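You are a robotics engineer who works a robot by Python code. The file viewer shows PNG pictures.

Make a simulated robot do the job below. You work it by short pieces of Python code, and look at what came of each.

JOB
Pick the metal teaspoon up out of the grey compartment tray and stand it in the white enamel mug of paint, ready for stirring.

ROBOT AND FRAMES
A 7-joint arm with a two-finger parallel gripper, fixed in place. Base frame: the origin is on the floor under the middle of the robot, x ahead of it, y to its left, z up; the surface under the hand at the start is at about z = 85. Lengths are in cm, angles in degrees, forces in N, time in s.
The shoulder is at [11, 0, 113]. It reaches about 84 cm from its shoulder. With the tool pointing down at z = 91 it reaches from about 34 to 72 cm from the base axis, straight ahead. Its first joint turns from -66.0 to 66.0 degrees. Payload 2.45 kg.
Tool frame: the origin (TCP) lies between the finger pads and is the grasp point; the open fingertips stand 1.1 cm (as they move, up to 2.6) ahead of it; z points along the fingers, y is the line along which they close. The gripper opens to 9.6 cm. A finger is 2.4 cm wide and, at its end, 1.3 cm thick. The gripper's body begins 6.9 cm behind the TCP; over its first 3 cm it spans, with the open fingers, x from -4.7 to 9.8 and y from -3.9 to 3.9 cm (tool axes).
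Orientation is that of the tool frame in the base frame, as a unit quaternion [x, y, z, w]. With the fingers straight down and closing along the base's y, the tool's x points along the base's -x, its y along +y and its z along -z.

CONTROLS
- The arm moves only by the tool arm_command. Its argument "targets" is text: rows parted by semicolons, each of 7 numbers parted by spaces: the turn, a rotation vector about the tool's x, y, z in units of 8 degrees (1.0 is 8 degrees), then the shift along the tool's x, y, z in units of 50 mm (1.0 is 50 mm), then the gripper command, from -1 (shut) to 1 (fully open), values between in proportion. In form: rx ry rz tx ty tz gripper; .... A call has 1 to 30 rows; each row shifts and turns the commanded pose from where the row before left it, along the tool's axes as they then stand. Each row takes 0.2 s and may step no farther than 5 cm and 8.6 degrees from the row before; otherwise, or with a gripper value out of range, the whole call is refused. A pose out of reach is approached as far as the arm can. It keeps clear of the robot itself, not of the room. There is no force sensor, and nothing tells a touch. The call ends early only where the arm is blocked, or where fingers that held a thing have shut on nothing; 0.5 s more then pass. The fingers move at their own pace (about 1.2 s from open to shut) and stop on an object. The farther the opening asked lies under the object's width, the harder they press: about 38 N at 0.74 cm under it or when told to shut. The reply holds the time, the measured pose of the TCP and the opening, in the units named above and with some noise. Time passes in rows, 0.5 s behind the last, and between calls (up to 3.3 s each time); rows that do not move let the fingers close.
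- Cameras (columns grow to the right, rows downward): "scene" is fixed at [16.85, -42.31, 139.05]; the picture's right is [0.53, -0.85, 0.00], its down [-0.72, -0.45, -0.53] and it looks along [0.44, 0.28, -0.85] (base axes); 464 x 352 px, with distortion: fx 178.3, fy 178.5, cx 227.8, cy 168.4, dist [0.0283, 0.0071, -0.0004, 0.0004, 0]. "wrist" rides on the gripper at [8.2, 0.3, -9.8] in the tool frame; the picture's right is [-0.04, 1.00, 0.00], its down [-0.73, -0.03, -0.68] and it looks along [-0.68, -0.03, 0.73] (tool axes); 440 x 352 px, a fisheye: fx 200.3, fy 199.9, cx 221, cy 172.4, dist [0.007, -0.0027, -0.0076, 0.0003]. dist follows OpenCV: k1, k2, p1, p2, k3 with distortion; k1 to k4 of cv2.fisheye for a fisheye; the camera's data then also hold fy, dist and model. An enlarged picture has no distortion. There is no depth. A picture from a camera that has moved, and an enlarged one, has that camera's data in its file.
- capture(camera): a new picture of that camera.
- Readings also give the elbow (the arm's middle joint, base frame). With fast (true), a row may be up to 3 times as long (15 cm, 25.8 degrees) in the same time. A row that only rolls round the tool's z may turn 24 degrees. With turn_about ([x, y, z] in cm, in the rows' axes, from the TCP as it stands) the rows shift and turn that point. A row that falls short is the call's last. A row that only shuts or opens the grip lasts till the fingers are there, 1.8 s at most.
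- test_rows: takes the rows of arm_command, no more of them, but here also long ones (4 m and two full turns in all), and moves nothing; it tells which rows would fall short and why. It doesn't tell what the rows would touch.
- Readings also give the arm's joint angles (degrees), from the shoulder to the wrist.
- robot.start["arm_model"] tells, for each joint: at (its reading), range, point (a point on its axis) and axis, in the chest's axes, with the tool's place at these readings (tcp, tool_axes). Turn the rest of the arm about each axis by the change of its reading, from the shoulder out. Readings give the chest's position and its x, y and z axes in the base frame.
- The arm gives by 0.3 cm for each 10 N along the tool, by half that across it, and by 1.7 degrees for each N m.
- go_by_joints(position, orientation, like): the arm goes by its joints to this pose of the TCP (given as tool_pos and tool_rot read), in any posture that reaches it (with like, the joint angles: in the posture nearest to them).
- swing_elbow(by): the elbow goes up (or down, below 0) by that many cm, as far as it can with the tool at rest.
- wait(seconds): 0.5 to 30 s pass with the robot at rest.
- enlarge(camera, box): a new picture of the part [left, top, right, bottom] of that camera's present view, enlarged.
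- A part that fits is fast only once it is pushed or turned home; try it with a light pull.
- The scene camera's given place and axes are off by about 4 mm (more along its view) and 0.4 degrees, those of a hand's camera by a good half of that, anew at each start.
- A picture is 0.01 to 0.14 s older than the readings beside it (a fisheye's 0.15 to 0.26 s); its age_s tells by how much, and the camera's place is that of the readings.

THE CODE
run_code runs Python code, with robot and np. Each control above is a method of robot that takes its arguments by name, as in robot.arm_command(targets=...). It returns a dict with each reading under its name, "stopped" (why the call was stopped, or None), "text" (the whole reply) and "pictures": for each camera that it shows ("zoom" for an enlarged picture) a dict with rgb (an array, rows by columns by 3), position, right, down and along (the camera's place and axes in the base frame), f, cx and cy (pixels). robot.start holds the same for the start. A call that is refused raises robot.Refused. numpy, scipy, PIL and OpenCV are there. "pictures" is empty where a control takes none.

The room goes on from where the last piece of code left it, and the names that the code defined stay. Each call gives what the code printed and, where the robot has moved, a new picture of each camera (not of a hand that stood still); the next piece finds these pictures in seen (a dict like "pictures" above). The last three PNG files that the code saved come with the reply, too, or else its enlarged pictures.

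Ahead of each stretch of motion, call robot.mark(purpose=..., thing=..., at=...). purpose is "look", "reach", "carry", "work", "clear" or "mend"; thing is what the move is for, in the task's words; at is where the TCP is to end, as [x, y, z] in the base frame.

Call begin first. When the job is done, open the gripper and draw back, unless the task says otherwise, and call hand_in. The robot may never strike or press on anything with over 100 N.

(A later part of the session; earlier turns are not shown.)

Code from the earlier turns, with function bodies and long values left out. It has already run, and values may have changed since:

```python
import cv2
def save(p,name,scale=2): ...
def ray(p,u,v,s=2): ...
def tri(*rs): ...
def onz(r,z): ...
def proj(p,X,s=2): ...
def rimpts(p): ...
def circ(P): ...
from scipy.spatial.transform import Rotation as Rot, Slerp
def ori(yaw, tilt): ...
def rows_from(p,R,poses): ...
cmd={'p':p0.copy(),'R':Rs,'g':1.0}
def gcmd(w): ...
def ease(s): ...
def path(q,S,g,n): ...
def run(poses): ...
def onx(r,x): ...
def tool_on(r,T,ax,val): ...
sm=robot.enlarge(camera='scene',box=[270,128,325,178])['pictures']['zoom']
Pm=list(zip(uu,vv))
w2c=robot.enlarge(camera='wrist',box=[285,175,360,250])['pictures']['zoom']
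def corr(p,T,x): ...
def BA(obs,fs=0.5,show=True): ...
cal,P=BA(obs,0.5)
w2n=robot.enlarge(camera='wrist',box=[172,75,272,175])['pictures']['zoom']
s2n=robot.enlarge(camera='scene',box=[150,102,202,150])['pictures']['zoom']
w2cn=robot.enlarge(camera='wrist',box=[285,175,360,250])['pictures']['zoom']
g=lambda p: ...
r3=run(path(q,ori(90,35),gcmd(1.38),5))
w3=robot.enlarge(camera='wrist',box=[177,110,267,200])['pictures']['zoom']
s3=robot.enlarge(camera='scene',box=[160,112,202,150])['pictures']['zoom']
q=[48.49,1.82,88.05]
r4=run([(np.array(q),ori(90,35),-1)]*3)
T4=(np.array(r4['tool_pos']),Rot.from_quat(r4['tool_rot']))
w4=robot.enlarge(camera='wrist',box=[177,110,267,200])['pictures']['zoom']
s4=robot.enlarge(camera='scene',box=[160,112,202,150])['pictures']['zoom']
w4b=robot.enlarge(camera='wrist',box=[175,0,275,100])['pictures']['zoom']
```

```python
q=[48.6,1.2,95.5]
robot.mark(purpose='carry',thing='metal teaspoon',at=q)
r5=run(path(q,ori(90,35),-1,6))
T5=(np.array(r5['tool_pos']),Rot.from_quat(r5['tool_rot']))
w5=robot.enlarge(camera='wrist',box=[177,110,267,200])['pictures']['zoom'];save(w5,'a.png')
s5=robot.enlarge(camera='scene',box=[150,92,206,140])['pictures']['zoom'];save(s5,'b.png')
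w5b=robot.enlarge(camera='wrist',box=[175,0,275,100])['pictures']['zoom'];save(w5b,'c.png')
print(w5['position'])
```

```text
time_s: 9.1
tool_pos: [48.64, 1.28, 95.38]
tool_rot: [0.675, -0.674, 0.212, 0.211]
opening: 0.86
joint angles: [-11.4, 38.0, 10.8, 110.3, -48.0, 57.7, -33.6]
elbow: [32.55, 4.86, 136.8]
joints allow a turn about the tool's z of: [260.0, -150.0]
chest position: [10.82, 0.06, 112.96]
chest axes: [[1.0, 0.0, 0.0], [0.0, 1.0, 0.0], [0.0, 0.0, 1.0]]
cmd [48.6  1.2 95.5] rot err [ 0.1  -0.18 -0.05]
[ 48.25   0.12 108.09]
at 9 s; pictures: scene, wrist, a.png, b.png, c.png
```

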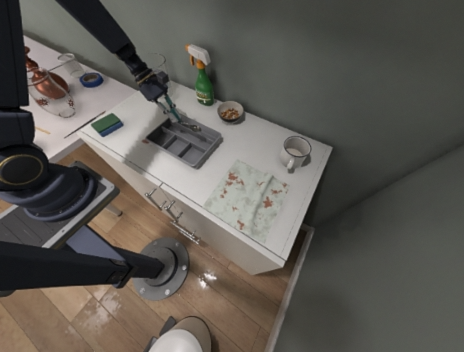

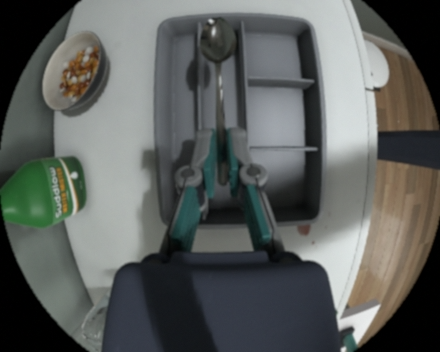

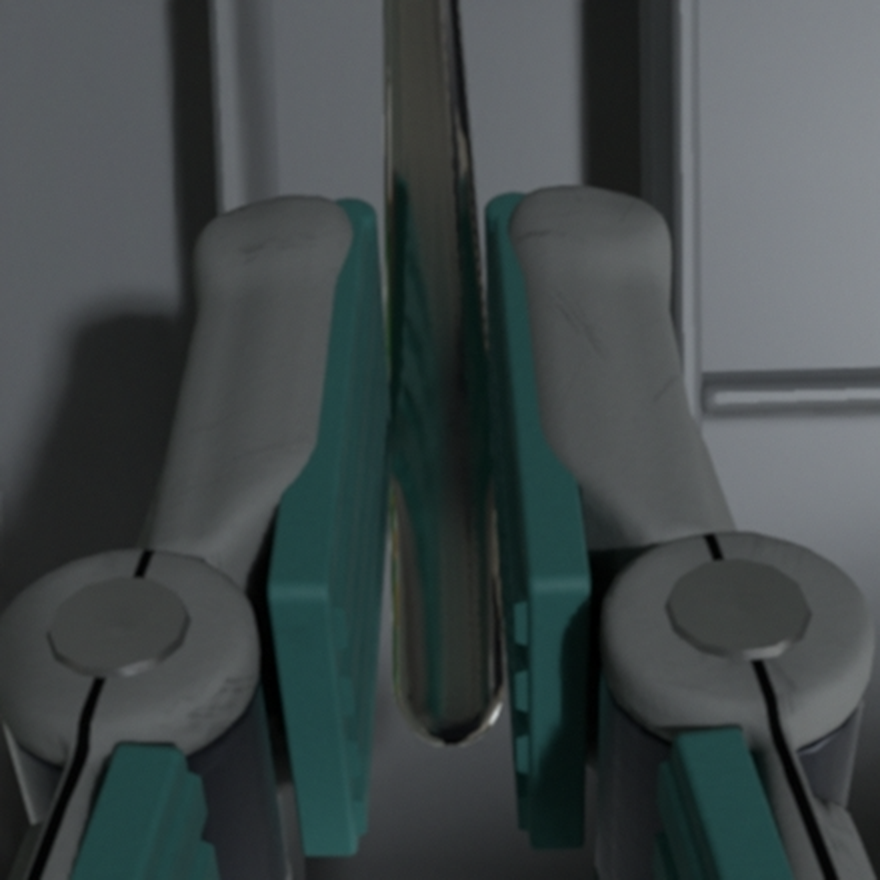

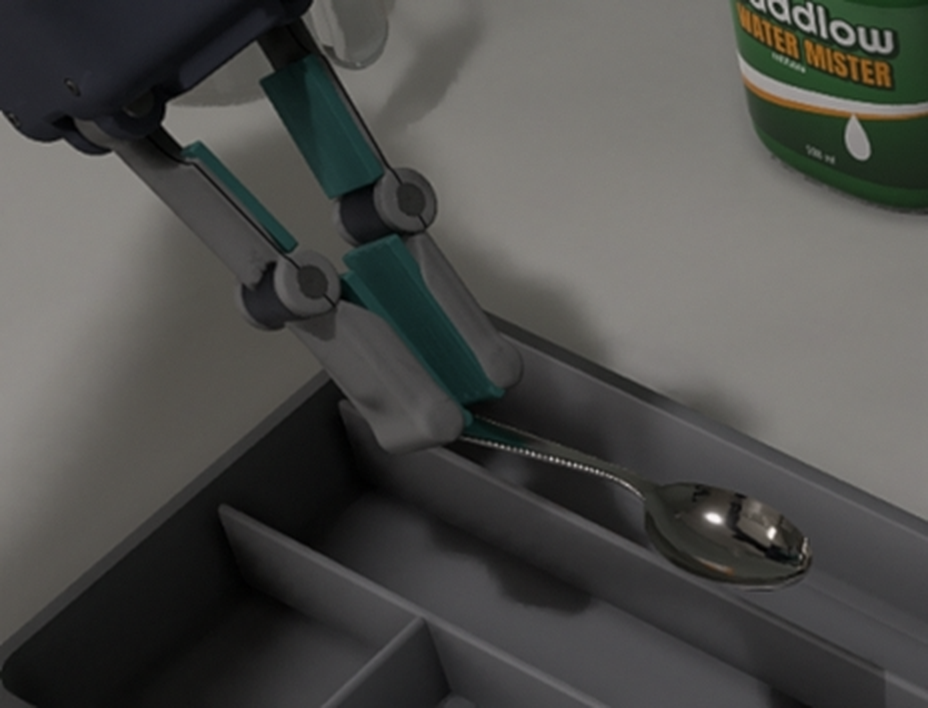

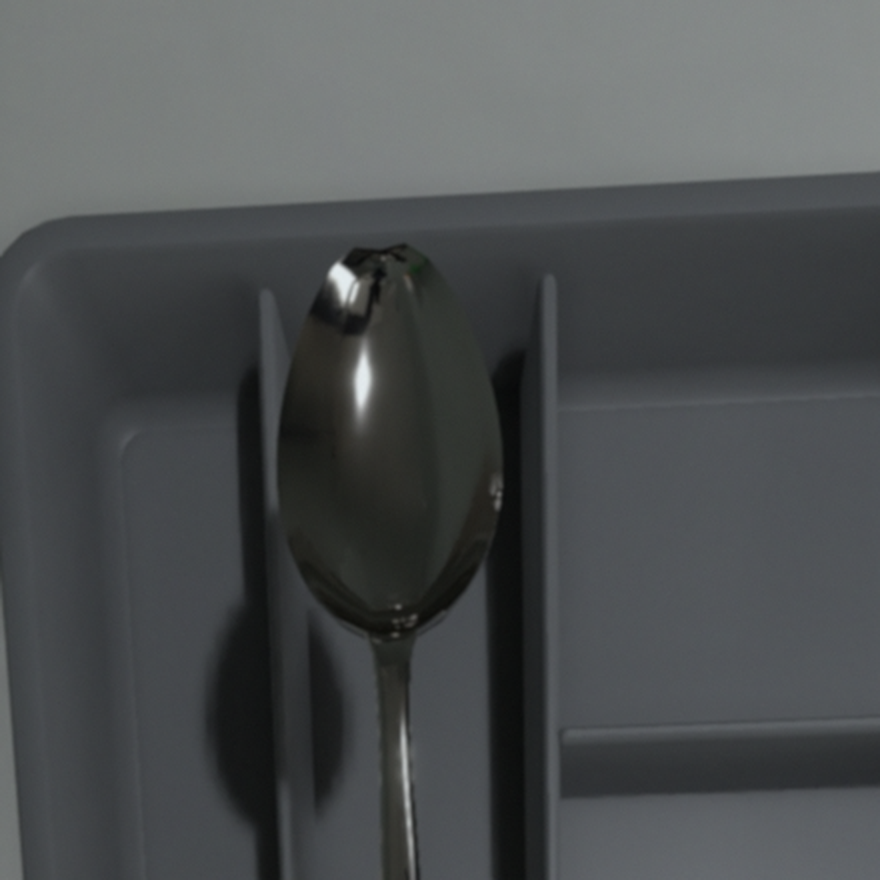

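```python
S5=corr(s5,None,cal);W5=corr(w5b,T5,cal)
for k,a,b in(('tip',(809,562),(380,249)),('neck',(648,490),(393,640))):
    X,e=tri(ray(S5,*a),ray(W5,*b));print(k,X,e,T5[1].inv().apply(X-T5[0]).round(2))
tipT=T4[1].inv().apply(np.array([48.85,-9.65,86.25])-np.array([48.5,1.85,88.18]));print(tipT)
mug=np.array([60.7,-41.4])
def tcp_for(tip,S): return np.array(tip)-S.apply(tipT)
def carry(S,n=22):
    q=tcp_for([*mug,95.5],S); ps=path(q,S,-1,n)
    out=[]
    for i,(p,R,g_) in enumerate(ps):
        s=ease((i+1)/n); out.append((p+np.array([0,0,3.0*np.sin(np.pi*s)]),R,g_))
    return out
for yaw in(10,0,-15,-30):
    S=ori(yaw,-29);ps=carry(S)
    print(yaw,ps[-1][0].round(1),np.degrees((cmd['R'].inv()*S).magnitude()).round(),robot.test_rows(targets=rows_from(cmd['p'],cmd['R'],ps+[(tcp_for([*mug,85.6],S),S,-1)]))['text'])
for p,R,_ in carry(ori(-15,-29),24): print(p.round(1),(p+R.apply(tipT)).round(1))
```

```text
tip [ 48.98 -10.63  93.53] [0.12, 0.12] [ 8.72 -0.32  8.32]
neck [48.86 -6.06 93.64] [0.0, 0.0] [ 5.03 -0.21  5.62]
[ 8.33837215 -0.35723293  8.15115541]
10 [ 63.9 -40.5 106.7] 99.0 every row is in reach
0 [ 64.  -41.  106.7] 106.0 every row is in reach
-15 [ 64.  -41.9 106.7] 118.0 every row is in reach
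-30 [ 63.8 -42.8 106.7] 130.0 every row is in reach
[48.7  1.  95.6] [ 49.  -10.5  93.7]
[48.9  0.4 95.9] [ 48.9 -11.1  93.8]
[49.3 -0.7 96.4] [ 48.9 -12.1  94.1]
[49.7 -2.  97. ] [ 48.9 -13.3  94.4]
[50.3 -3.6 97.8] [ 48.9 -14.8  94.8]
[51.  -5.5 98.7] [ 48.9 -16.5  95.3]
[51.8 -7.7 99.6] [ 49.  -18.3  95.7]
[ 52.6 -10.  100.6] [ 49.2 -20.2  96. ]
[ 53.5 -12.4 101.5] [ 49.4 -22.1  96.4]
[ 54.4 -15.  102.5] [ 49.8 -24.   96.6]
[ 55.3 -17.7 103.3] [ 50.3 -25.8  96.7]
[ 56.3 -20.4 104.1] [ 50.9 -27.7  96.8]
[ 57.3 -23.  104.7] [ 51.6 -29.4  96.7]
[ 58.2 -25.7 105.2] [ 52.5 -31.1  96.6]
[ 59.1 -28.3 105.7] [ 53.5 -32.7  96.5]
[ 60.  -30.7 106. ] [ 54.5 -34.3  96.3]
[ 60.8 -33.1 106.2] [ 55.6 -35.7  96.1]
[ 61.6 -35.2 106.3] [ 56.7 -37.   95.9]
[ 62.3 -37.1 106.5] [ 57.8 -38.2  95.8]
[ 62.9 -38.7 106.5] [ 58.7 -39.3  95.6]
[ 63.4 -40.1 106.6] [ 59.5 -40.2  95.6]
[ 63.7 -41.1 106.6] [ 60.2 -40.8  95.5]
[ 63.9 -41.7 106.7] [ 60.6 -41.3  95.5]
[ 64.  -41.9 106.7] [ 60.7 -41.4  95.5]
at 9 s; pictures: scene, wrist
```

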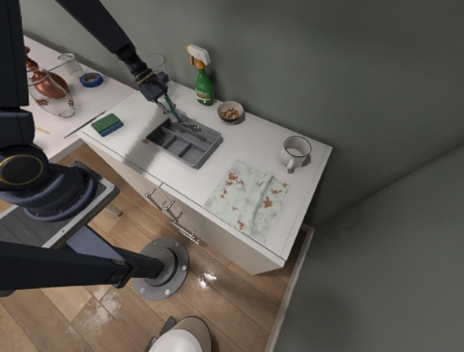

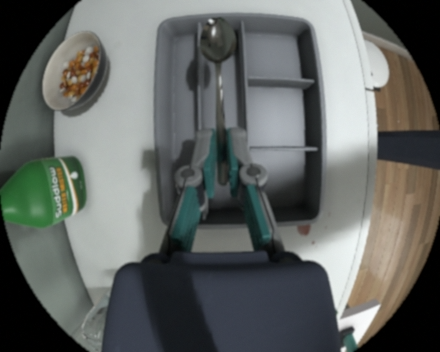

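```python
tipT=np.array([8.5,-0.33,8.2])
SP=ori(0,-29);ps=carry(SP,22)
robot.mark(purpose='carry',thing='metal teaspoon',at=ps[-1][0].round(2).tolist())
r6=run(ps)
T6=(np.array(r6['tool_pos']),Rot.from_quat(r6['tool_rot']))
w6=robot.enlarge(camera='wrist',box=[160,0,290,130])['pictures']['zoom'];save(w6,'a.png')
s6=robot.enlarge(camera='scene',box=[260,95,350,180])['pictures']['zoom'];save(s6,'b.png')
w6b=robot.enlarge(camera='wrist',box=[175,0,275,100])['pictures']['zoom'];save(w6b,'c.png')
```

```text
time_s: 13.8
tool_pos: [64.3, -41.04, 106.78]
tool_rot: [-0.002, 0.968, 0.001, 0.249]
opening: 0.86
joint angles: [48.2, 60.8, 14.1, 36.7, 8.2, 62.0, -46.1]
elbow: [31.04, -21.66, 126.27]
joints allow a turn about the tool's z of: [230.0, -140.0]
chest position: [10.82, 0.06, 112.96]
chest axes: [[1.0, 0.0, 0.0], [0.0, 1.0, 0.0], [0.0, 0.0, 1.0]]
cmd [ 64.16 -41.07 106.79] rot err [-0.17  0.15 -0.19]
at 14 s; pictures: scene, wrist, a.png, b.png, c.png
```

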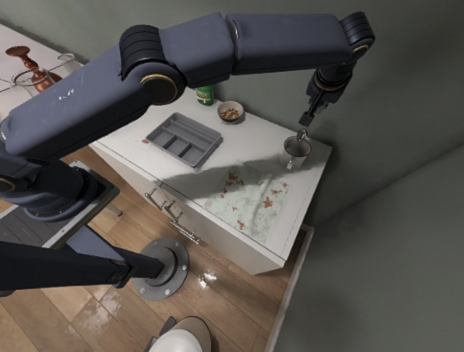

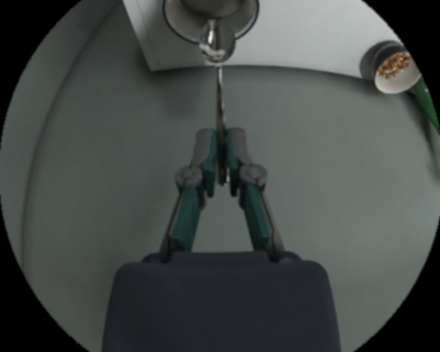

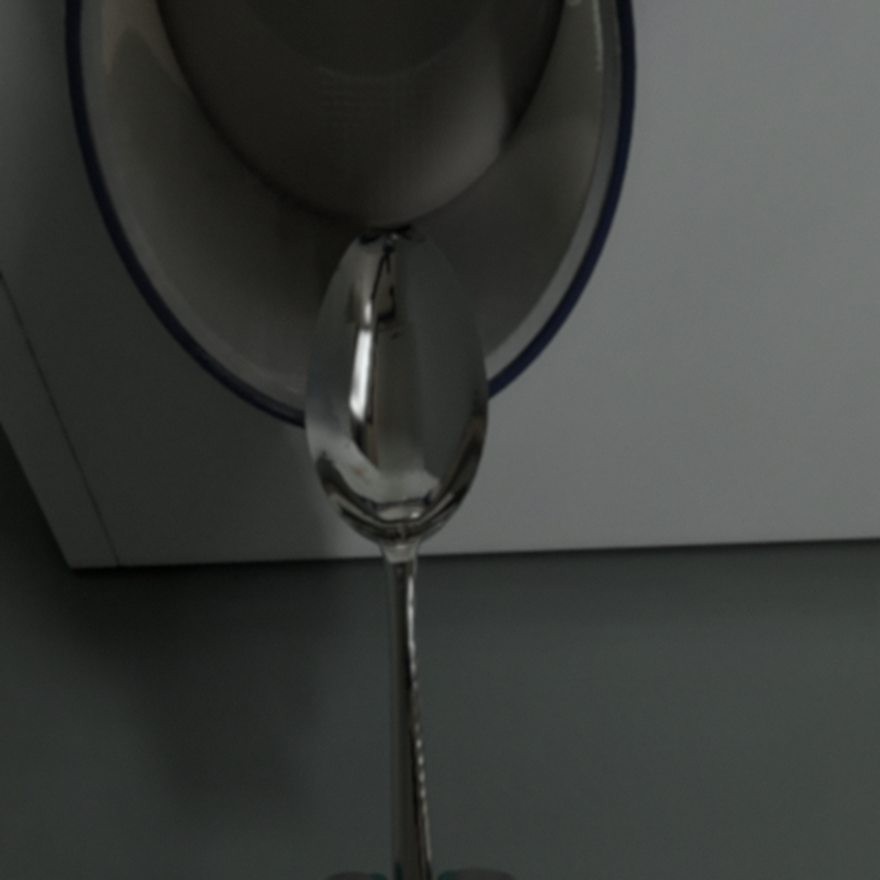

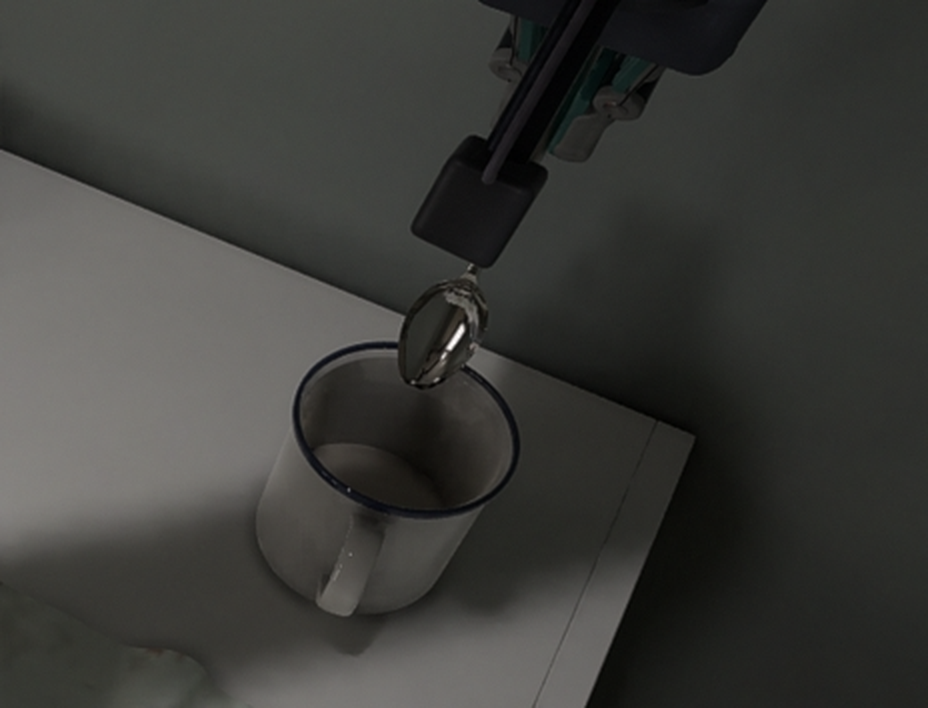

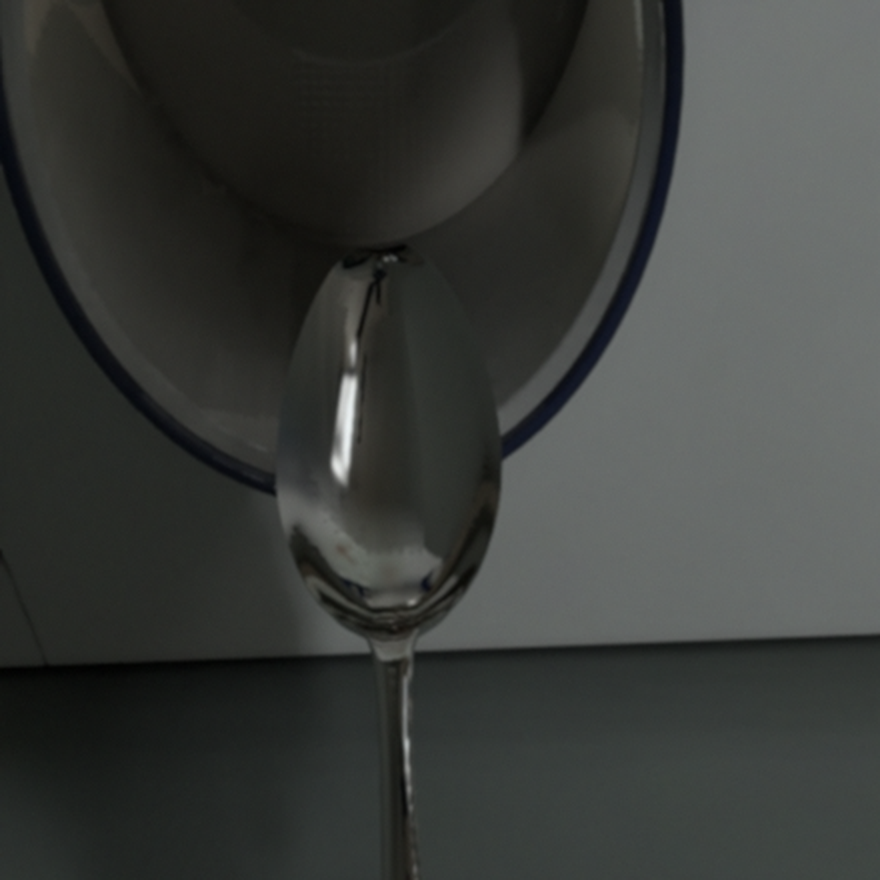

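```python
W6=corr(w6,T6,cal);S6=corr(s6,None,cal)
rimw=[(73,10),(76,90),(90,165),(118,245),(160,312),(210,365),(260,402),(300,418),(492,388),(540,340),(580,280),(610,205),(626,120),(629,50),(625,5)]
for z in(92.5,93,93.5): print(z,circ(np.array([onz(ray(W6,u,v),z) for u,v in rimw])),circ(np.array([onz(ray(w6,u,v),z) for u,v in rimw])),circ(np.array([onz(ray(corr(sm,None,cal),u,v,1),z) for u,v in Pm])))
print('tip',tri(ray(S6,422,387),ray(W6,386,231)),T6[0]+T6[1].apply(tipT),onz(ray(W6,386,231),95.5),onz(ray(w6,386,231),95.5))
print('neck',tri(ray(S6,468,280),ray(W6,399,545)))
print('corner',onz(ray(W6,73,568),85),onz(ray(S6,694,436),85),tri(ray(W6,73,568),ray(S6,694,436)))
for z in(86,86.5,87,87.5): print('paint',z,circ(np.array([onz(ray(W6,u,v),z) for u,v in[(160,10),(185,85),(230,150),(290,200),(350,222),(440,210),(500,160),(545,80),(565,5)]])))
# spoon underside profile (as it lay in the tray) in the final pose
prof=[(-9.8,86.3),(-8.8,85.7),(-7.2,85.38),(-5.8,85.8),(-5,86.25),(-3.7,86.35),(-2.1,86.15),(-.56,85.85),(1.1,85.55),(2.5,85.4),(4.3,85.45)]
pT=[T4[1].inv().apply(np.array([48.6,y,z])-np.array([48.5,1.85,88.18])) for y,z in prof]
qf=tcp_for([60.7,-41.4,85.6],SP);print(qf)
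for a in pT: print((qf+SP.apply(a)).round(2))
```

```text
92.5 (array([ 60.93, -41.85]), np.float64(4.43), np.float64(0.017)) (array([ 60.87, -41.56]), np.float64(4.43), np.float64(0.016)) (array([ 61.11, -41.43]), np.float64(4.32), np.float64(0.056))
93 (array([ 60.69, -41.82]), np.float64(4.31), np.float64(0.016)) (array([ 60.63, -41.53]), np.float64(4.32), np.float64(0.015)) (array([ 60.63, -41.44]), np.float64(4.27), np.float64(0.055))
93.5 (array([ 60.46, -41.79]), np.float64(4.19), np.float64(0.016)) (array([ 60.4 , -41.51]), np.float64(4.2), np.float64(0.016)) (array([ 60.16, -41.45]), np.float64(4.23), np.float64(0.055))
tip (array([ 60.29, -41.33,  95.62]), [0.01, 0.01]) [ 60.81328198 -41.3746378   95.49595307] [ 60.35 -41.32  95.5 ] [ 60.3  -41.04  95.5 ]
neck (array([ 62.01, -41.14,  99.68]), [0.12, 0.12])
corner [ 74.94 -53.23  85.  ] [ 74.79 -52.83  85.  ] (array([ 74.06, -52.74,  85.84]), [0.13, 0.13])
paint 86 (array([ 61.1 , -41.78]), np.float64(4.09), np.float64(0.041))
paint 86.5 (array([ 60.92, -41.76]), np.float64(4.02), np.float64(0.04))
paint 87 (array([ 60.74, -41.75]), np.float64(3.93), np.float64(0.041))
paint 87.5 (array([ 60.56, -41.73]), np.float64(3.85), np.float64(0.039))
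[ 64.15882862 -41.07        96.89276337]
[ 60.71 -41.18  85.61]
[ 61.69 -41.18  86.24]
[ 62.68 -41.17  87.54]
[ 62.92 -41.17  88.98]
[ 62.87 -41.17  89.89]
[ 63.35 -41.17  91.1 ]
[ 64.24 -41.17  92.45]
[ 65.19 -41.17  93.7 ]
[ 66.19 -41.17  95.06]
[ 66.94 -41.16  96.25]
[ 67.69 -41.16  97.89]
at 14 s; pictures: none, as the robot has not moved
```

```python
q=(cmd['p']+np.array([0.1,-0.45,-9.85])).round(2).tolist()
robot.mark(purpose='carry',thing='metal teaspoon',at=q)
r7=run(path(q,SP,-1,10))
T7=(np.array(r7['tool_pos']),Rot.from_quat(r7['tool_rot']))
def bright(p,gam=0.6):
    q=dict(p);q['rgb']=(255*(p['rgb']/255.)**gam).astype(np.uint8);return q
w7=robot.enlarge(camera='wrist',box=[130,0,310,180])['pictures']['zoom'];save(bright(w7),'a.png')
s7=robot.enlarge(camera='scene',box=[260,105,340,180])['pictures']['zoom'];save(bright(s7),'b.png')
w7b=robot.enlarge(camera='wrist',box=[175,0,275,100])['pictures']['zoom'];save(bright(w7b),'c.png')
```

```text
time_s: 16.1
tool_pos: [64.15, -41.64, 96.96]
tool_rot: [-0.001, 0.968, -0.001, 0.25]
opening: 0.86
joint angles: [49.4, 66.9, 14.9, 43.6, 8.8, 49.7, -50.6]
elbow: [31.67, -23.12, 123.08]
joints allow a turn about the tool's z of: [240.0, -140.0]
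chest position: [10.82, 0.06, 112.96]
chest axes: [[1.0, 0.0, 0.0], [0.0, 1.0, 0.0], [0.0, 0.0, 1.0]]
cmd [ 64.26 -41.52  96.94] rot err [ 0.08  0.04 -0.14]
at 16 s; pictures: scene, wrist, a.png, b.png, c.png
```

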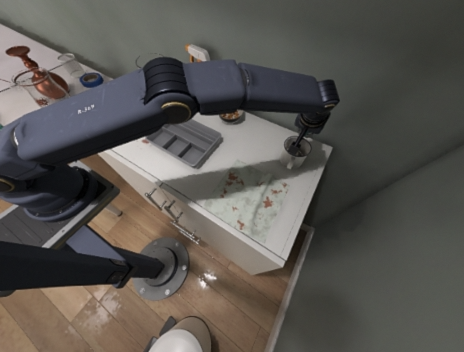

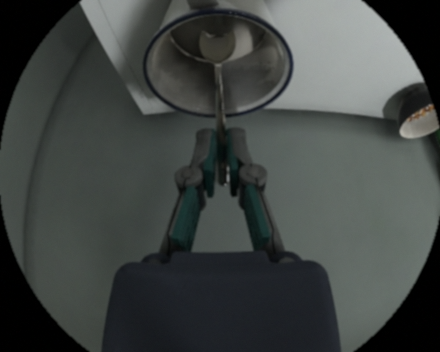

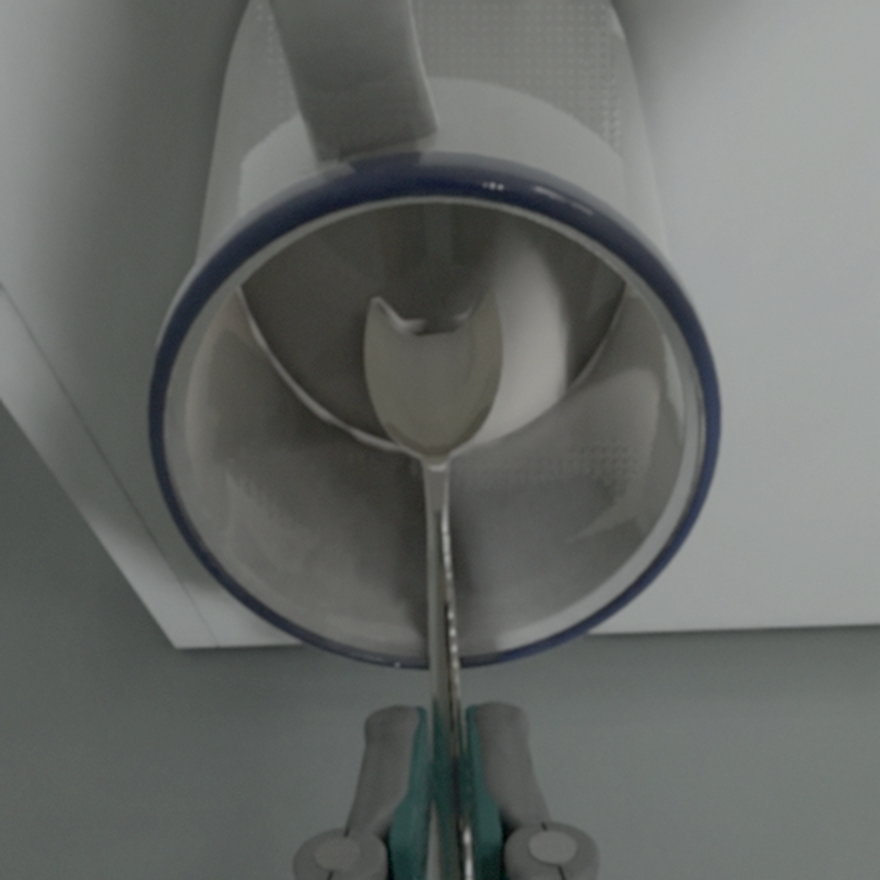

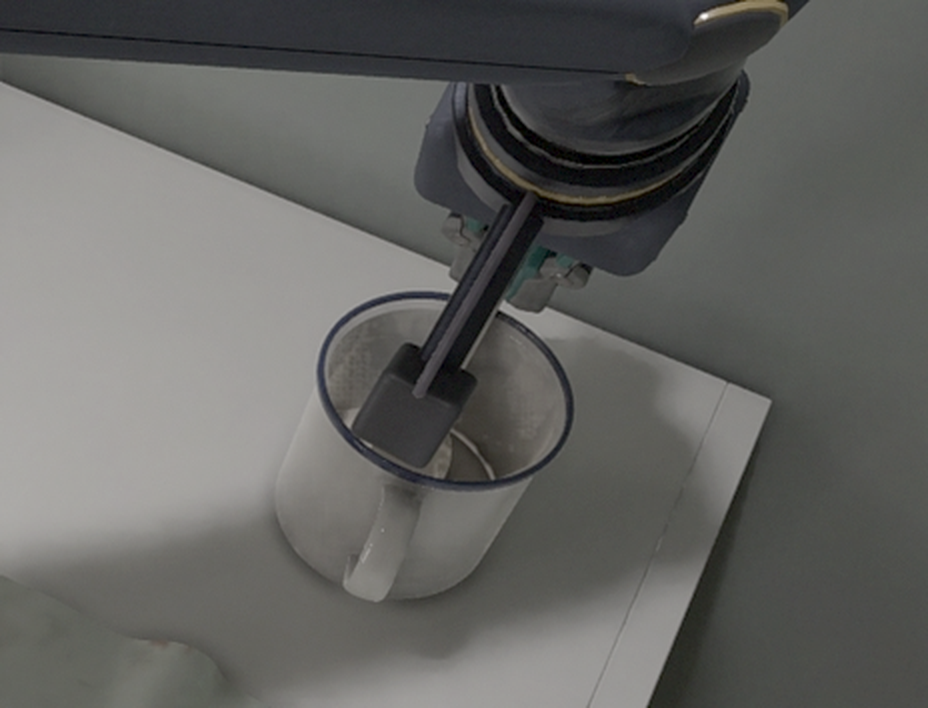

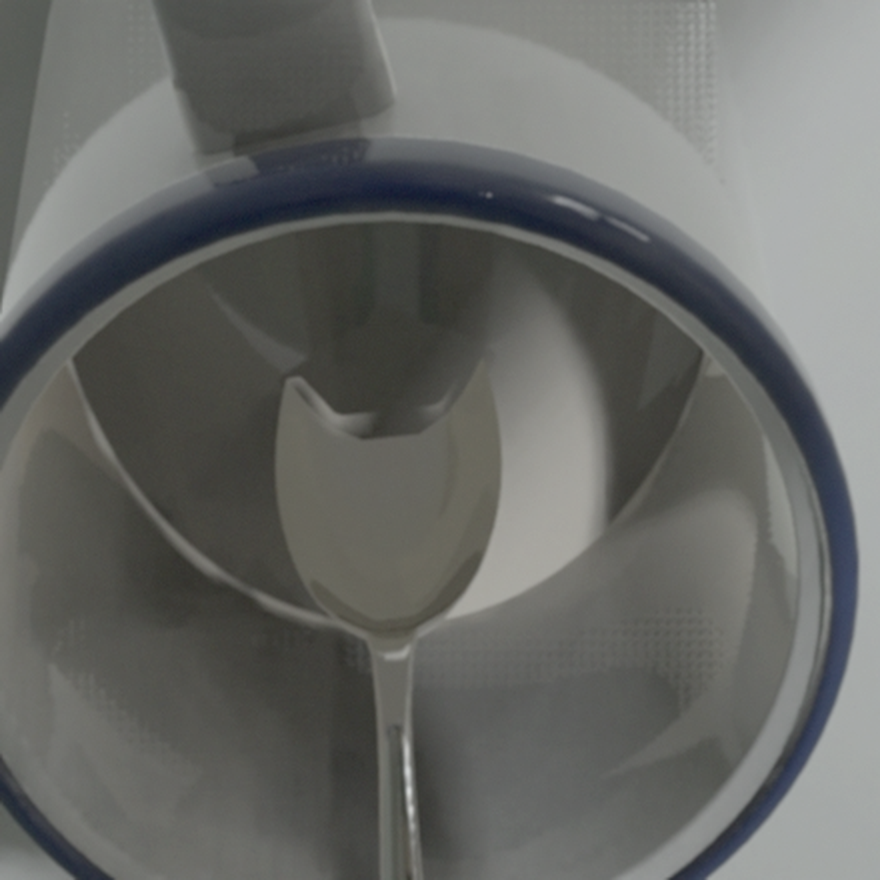

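```python
robot.mark(purpose='clear',thing='metal teaspoon',at=cmd['p'].round(2).tolist())
r8=run([(cmd['p'].copy(),SP,gcmd(4.5))]*2)
T8=(np.array(r8['tool_pos']),Rot.from_quat(r8['tool_rot']))
w8=robot.enlarge(camera='wrist',box=[120,0,320,200])['pictures']['zoom'];save(bright(w8),'a.png')
s8=robot.enlarge(camera='scene',box=[260,105,340,180])['pictures']['zoom'];save(bright(s8),'b.png')
```

```text
time_s: 17.5
tool_pos: [64.34, -41.47, 96.81]
tool_rot: [-0.001, 0.968, -0.002, 0.249]
opening: 4.45
joint angles: [49.3, 67.1, 14.8, 43.5, 8.7, 49.6, -50.5]
elbow: [31.57, -22.8, 123.14]
joints allow a turn about the tool's z of: [240.0, -140.0]
chest position: [10.82, 0.06, 112.96]
chest axes: [[1.0, 0.0, 0.0], [0.0, 1.0, 0.0], [0.0, 0.0, 1.0]]
cmd [ 64.26 -41.52  96.94] rot err [ 0.19  0.15 -0.17]
at 18 s; pictures: scene, wrist, a.png, b.png
```

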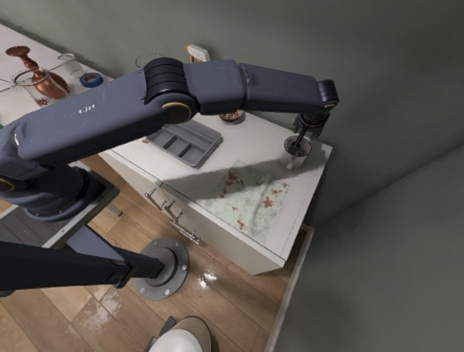

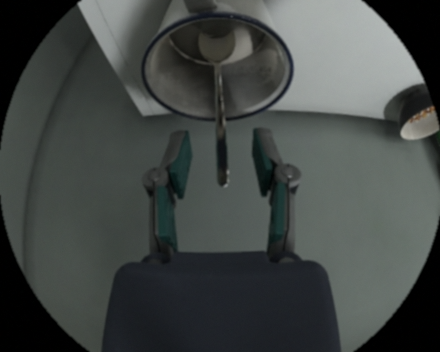

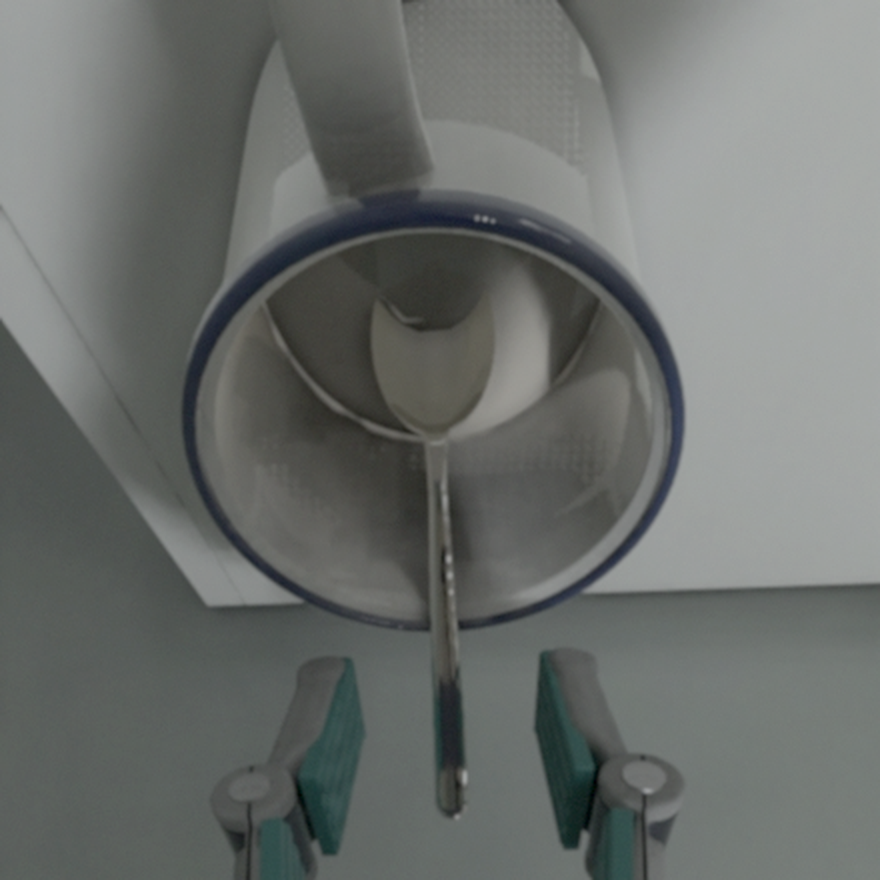

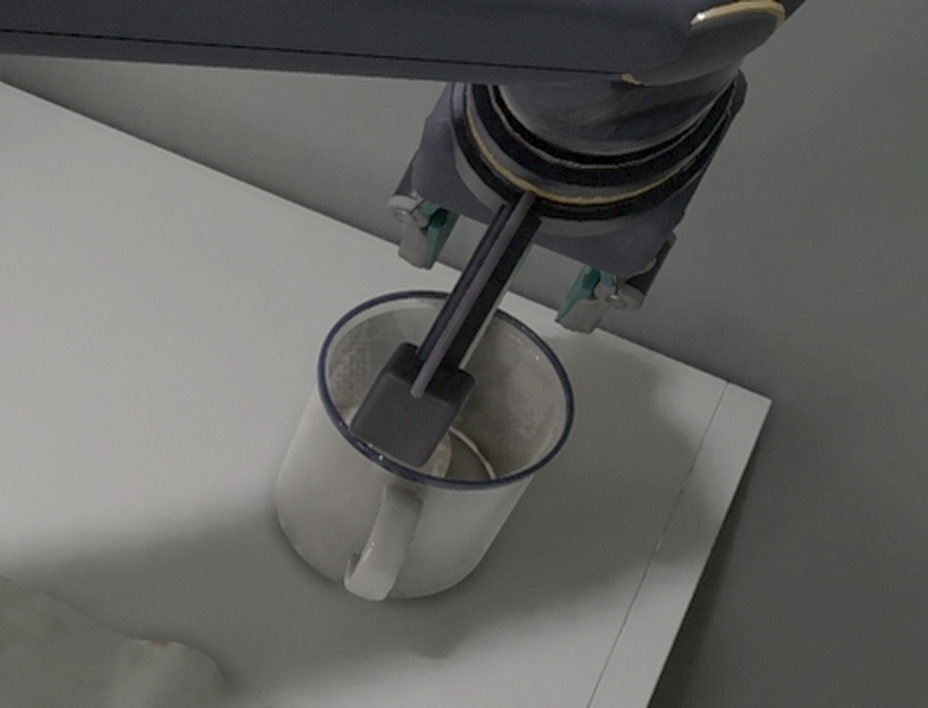

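```python
q=(cmd['p']+SP.apply([0,0,-16])).round(2).tolist()
robot.mark(purpose='clear',thing='metal teaspoon',at=q)
r9=run(path(q,SP,1,8))
T9=(np.array(r9['tool_pos']),Rot.from_quat(r9['tool_rot']))
w9=robot.enlarge(camera='wrist',box=[160,25,280,145])['pictures']['zoom'];save(bright(w9),'a.png')
s9=robot.enlarge(camera='scene',box=[270,128,325,178])['pictures']['zoom'];save(bright(s9),'b.png')
s9t=robot.enlarge(camera='scene',box=[135,95,225,175])['pictures']['zoom'];save(s9t,'c.png',1)
```

```text
time_s: 19.5
tool_pos: [56.41, -41.6, 110.93]
tool_rot: [-0.001, 0.968, 0.001, 0.25]
opening: 9.61
joint angles: [54.6, 45.1, 9.6, 58.2, 17.2, 58.8, -55.5]
elbow: [25.77, -19.84, 133.54]
joints allow a turn about the tool's z of: [240.0, -120.0]
chest position: [10.82, 0.06, 112.96]
chest axes: [[1.0, 0.0, 0.0], [0.0, 1.0, 0.0], [0.0, 0.0, 1.0]]
cmd [ 56.5  -41.52 110.93] rot err [-0.14  0.04 -0.08]
at 20 s; pictures: scene, wrist, a.png, b.png, c.png
```

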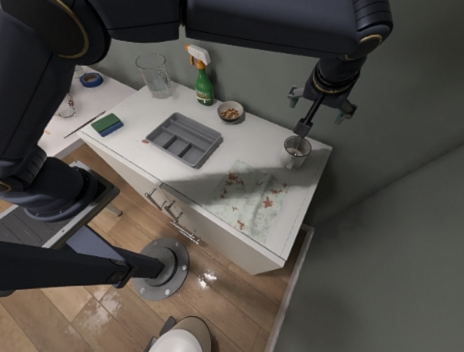

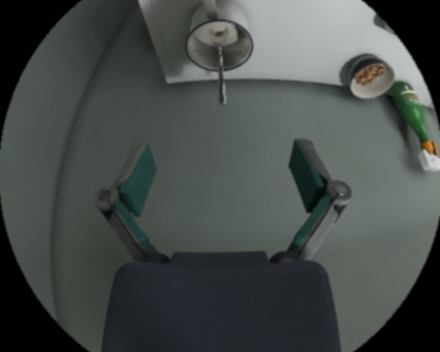

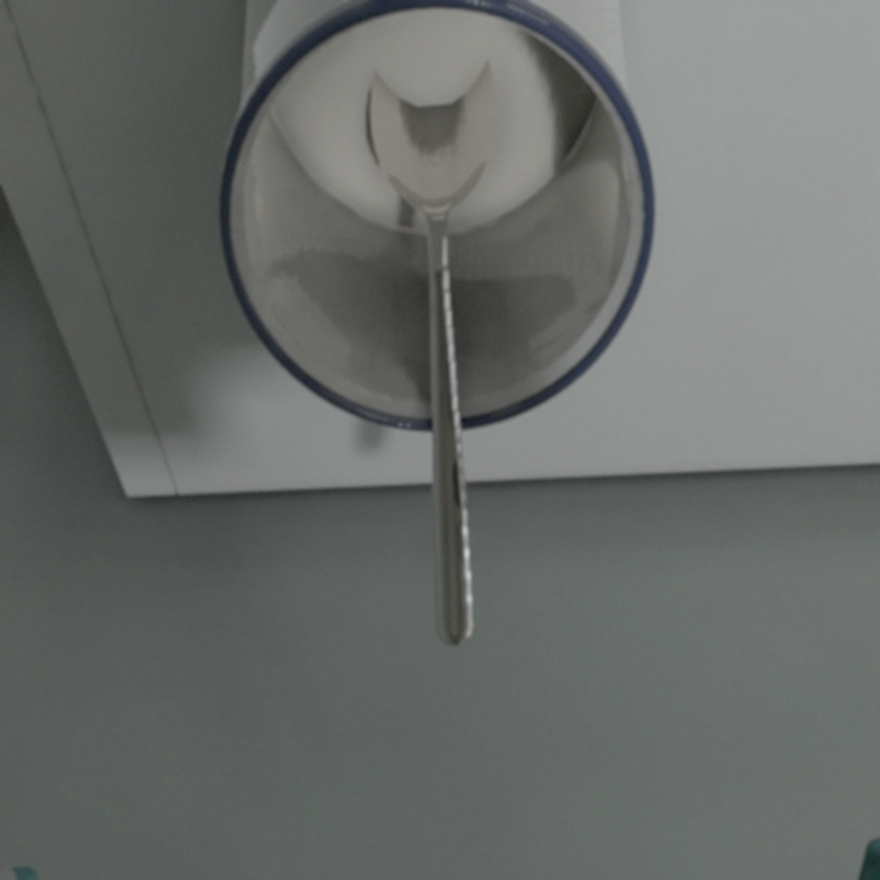

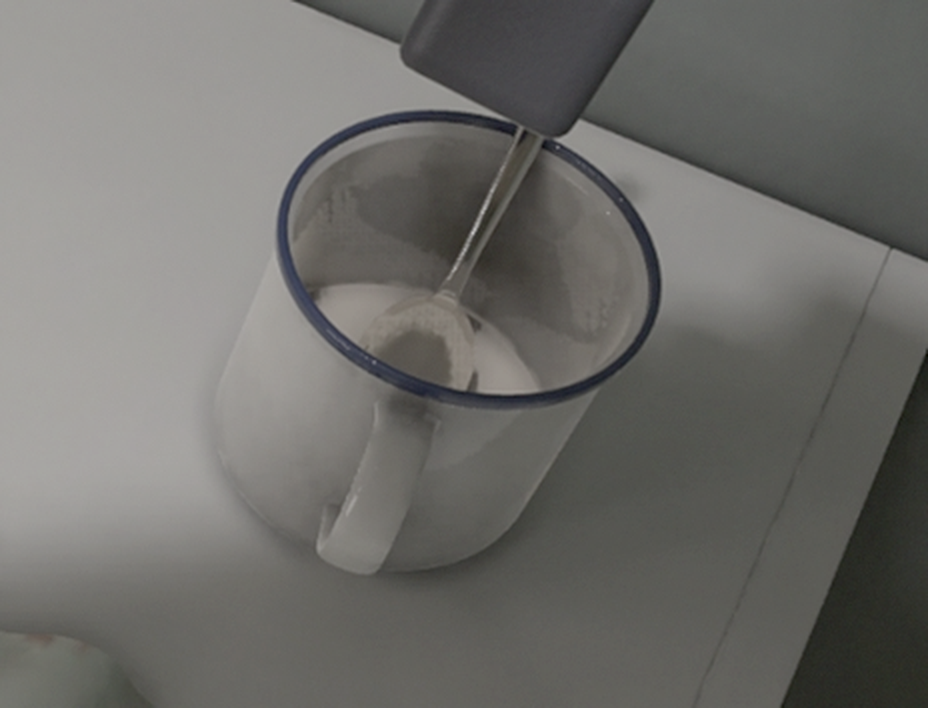

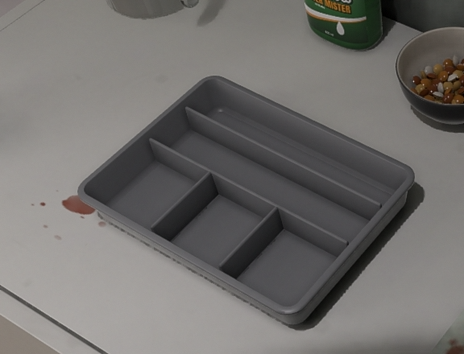

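Request:
hand_in()

```text
Handed in.
```

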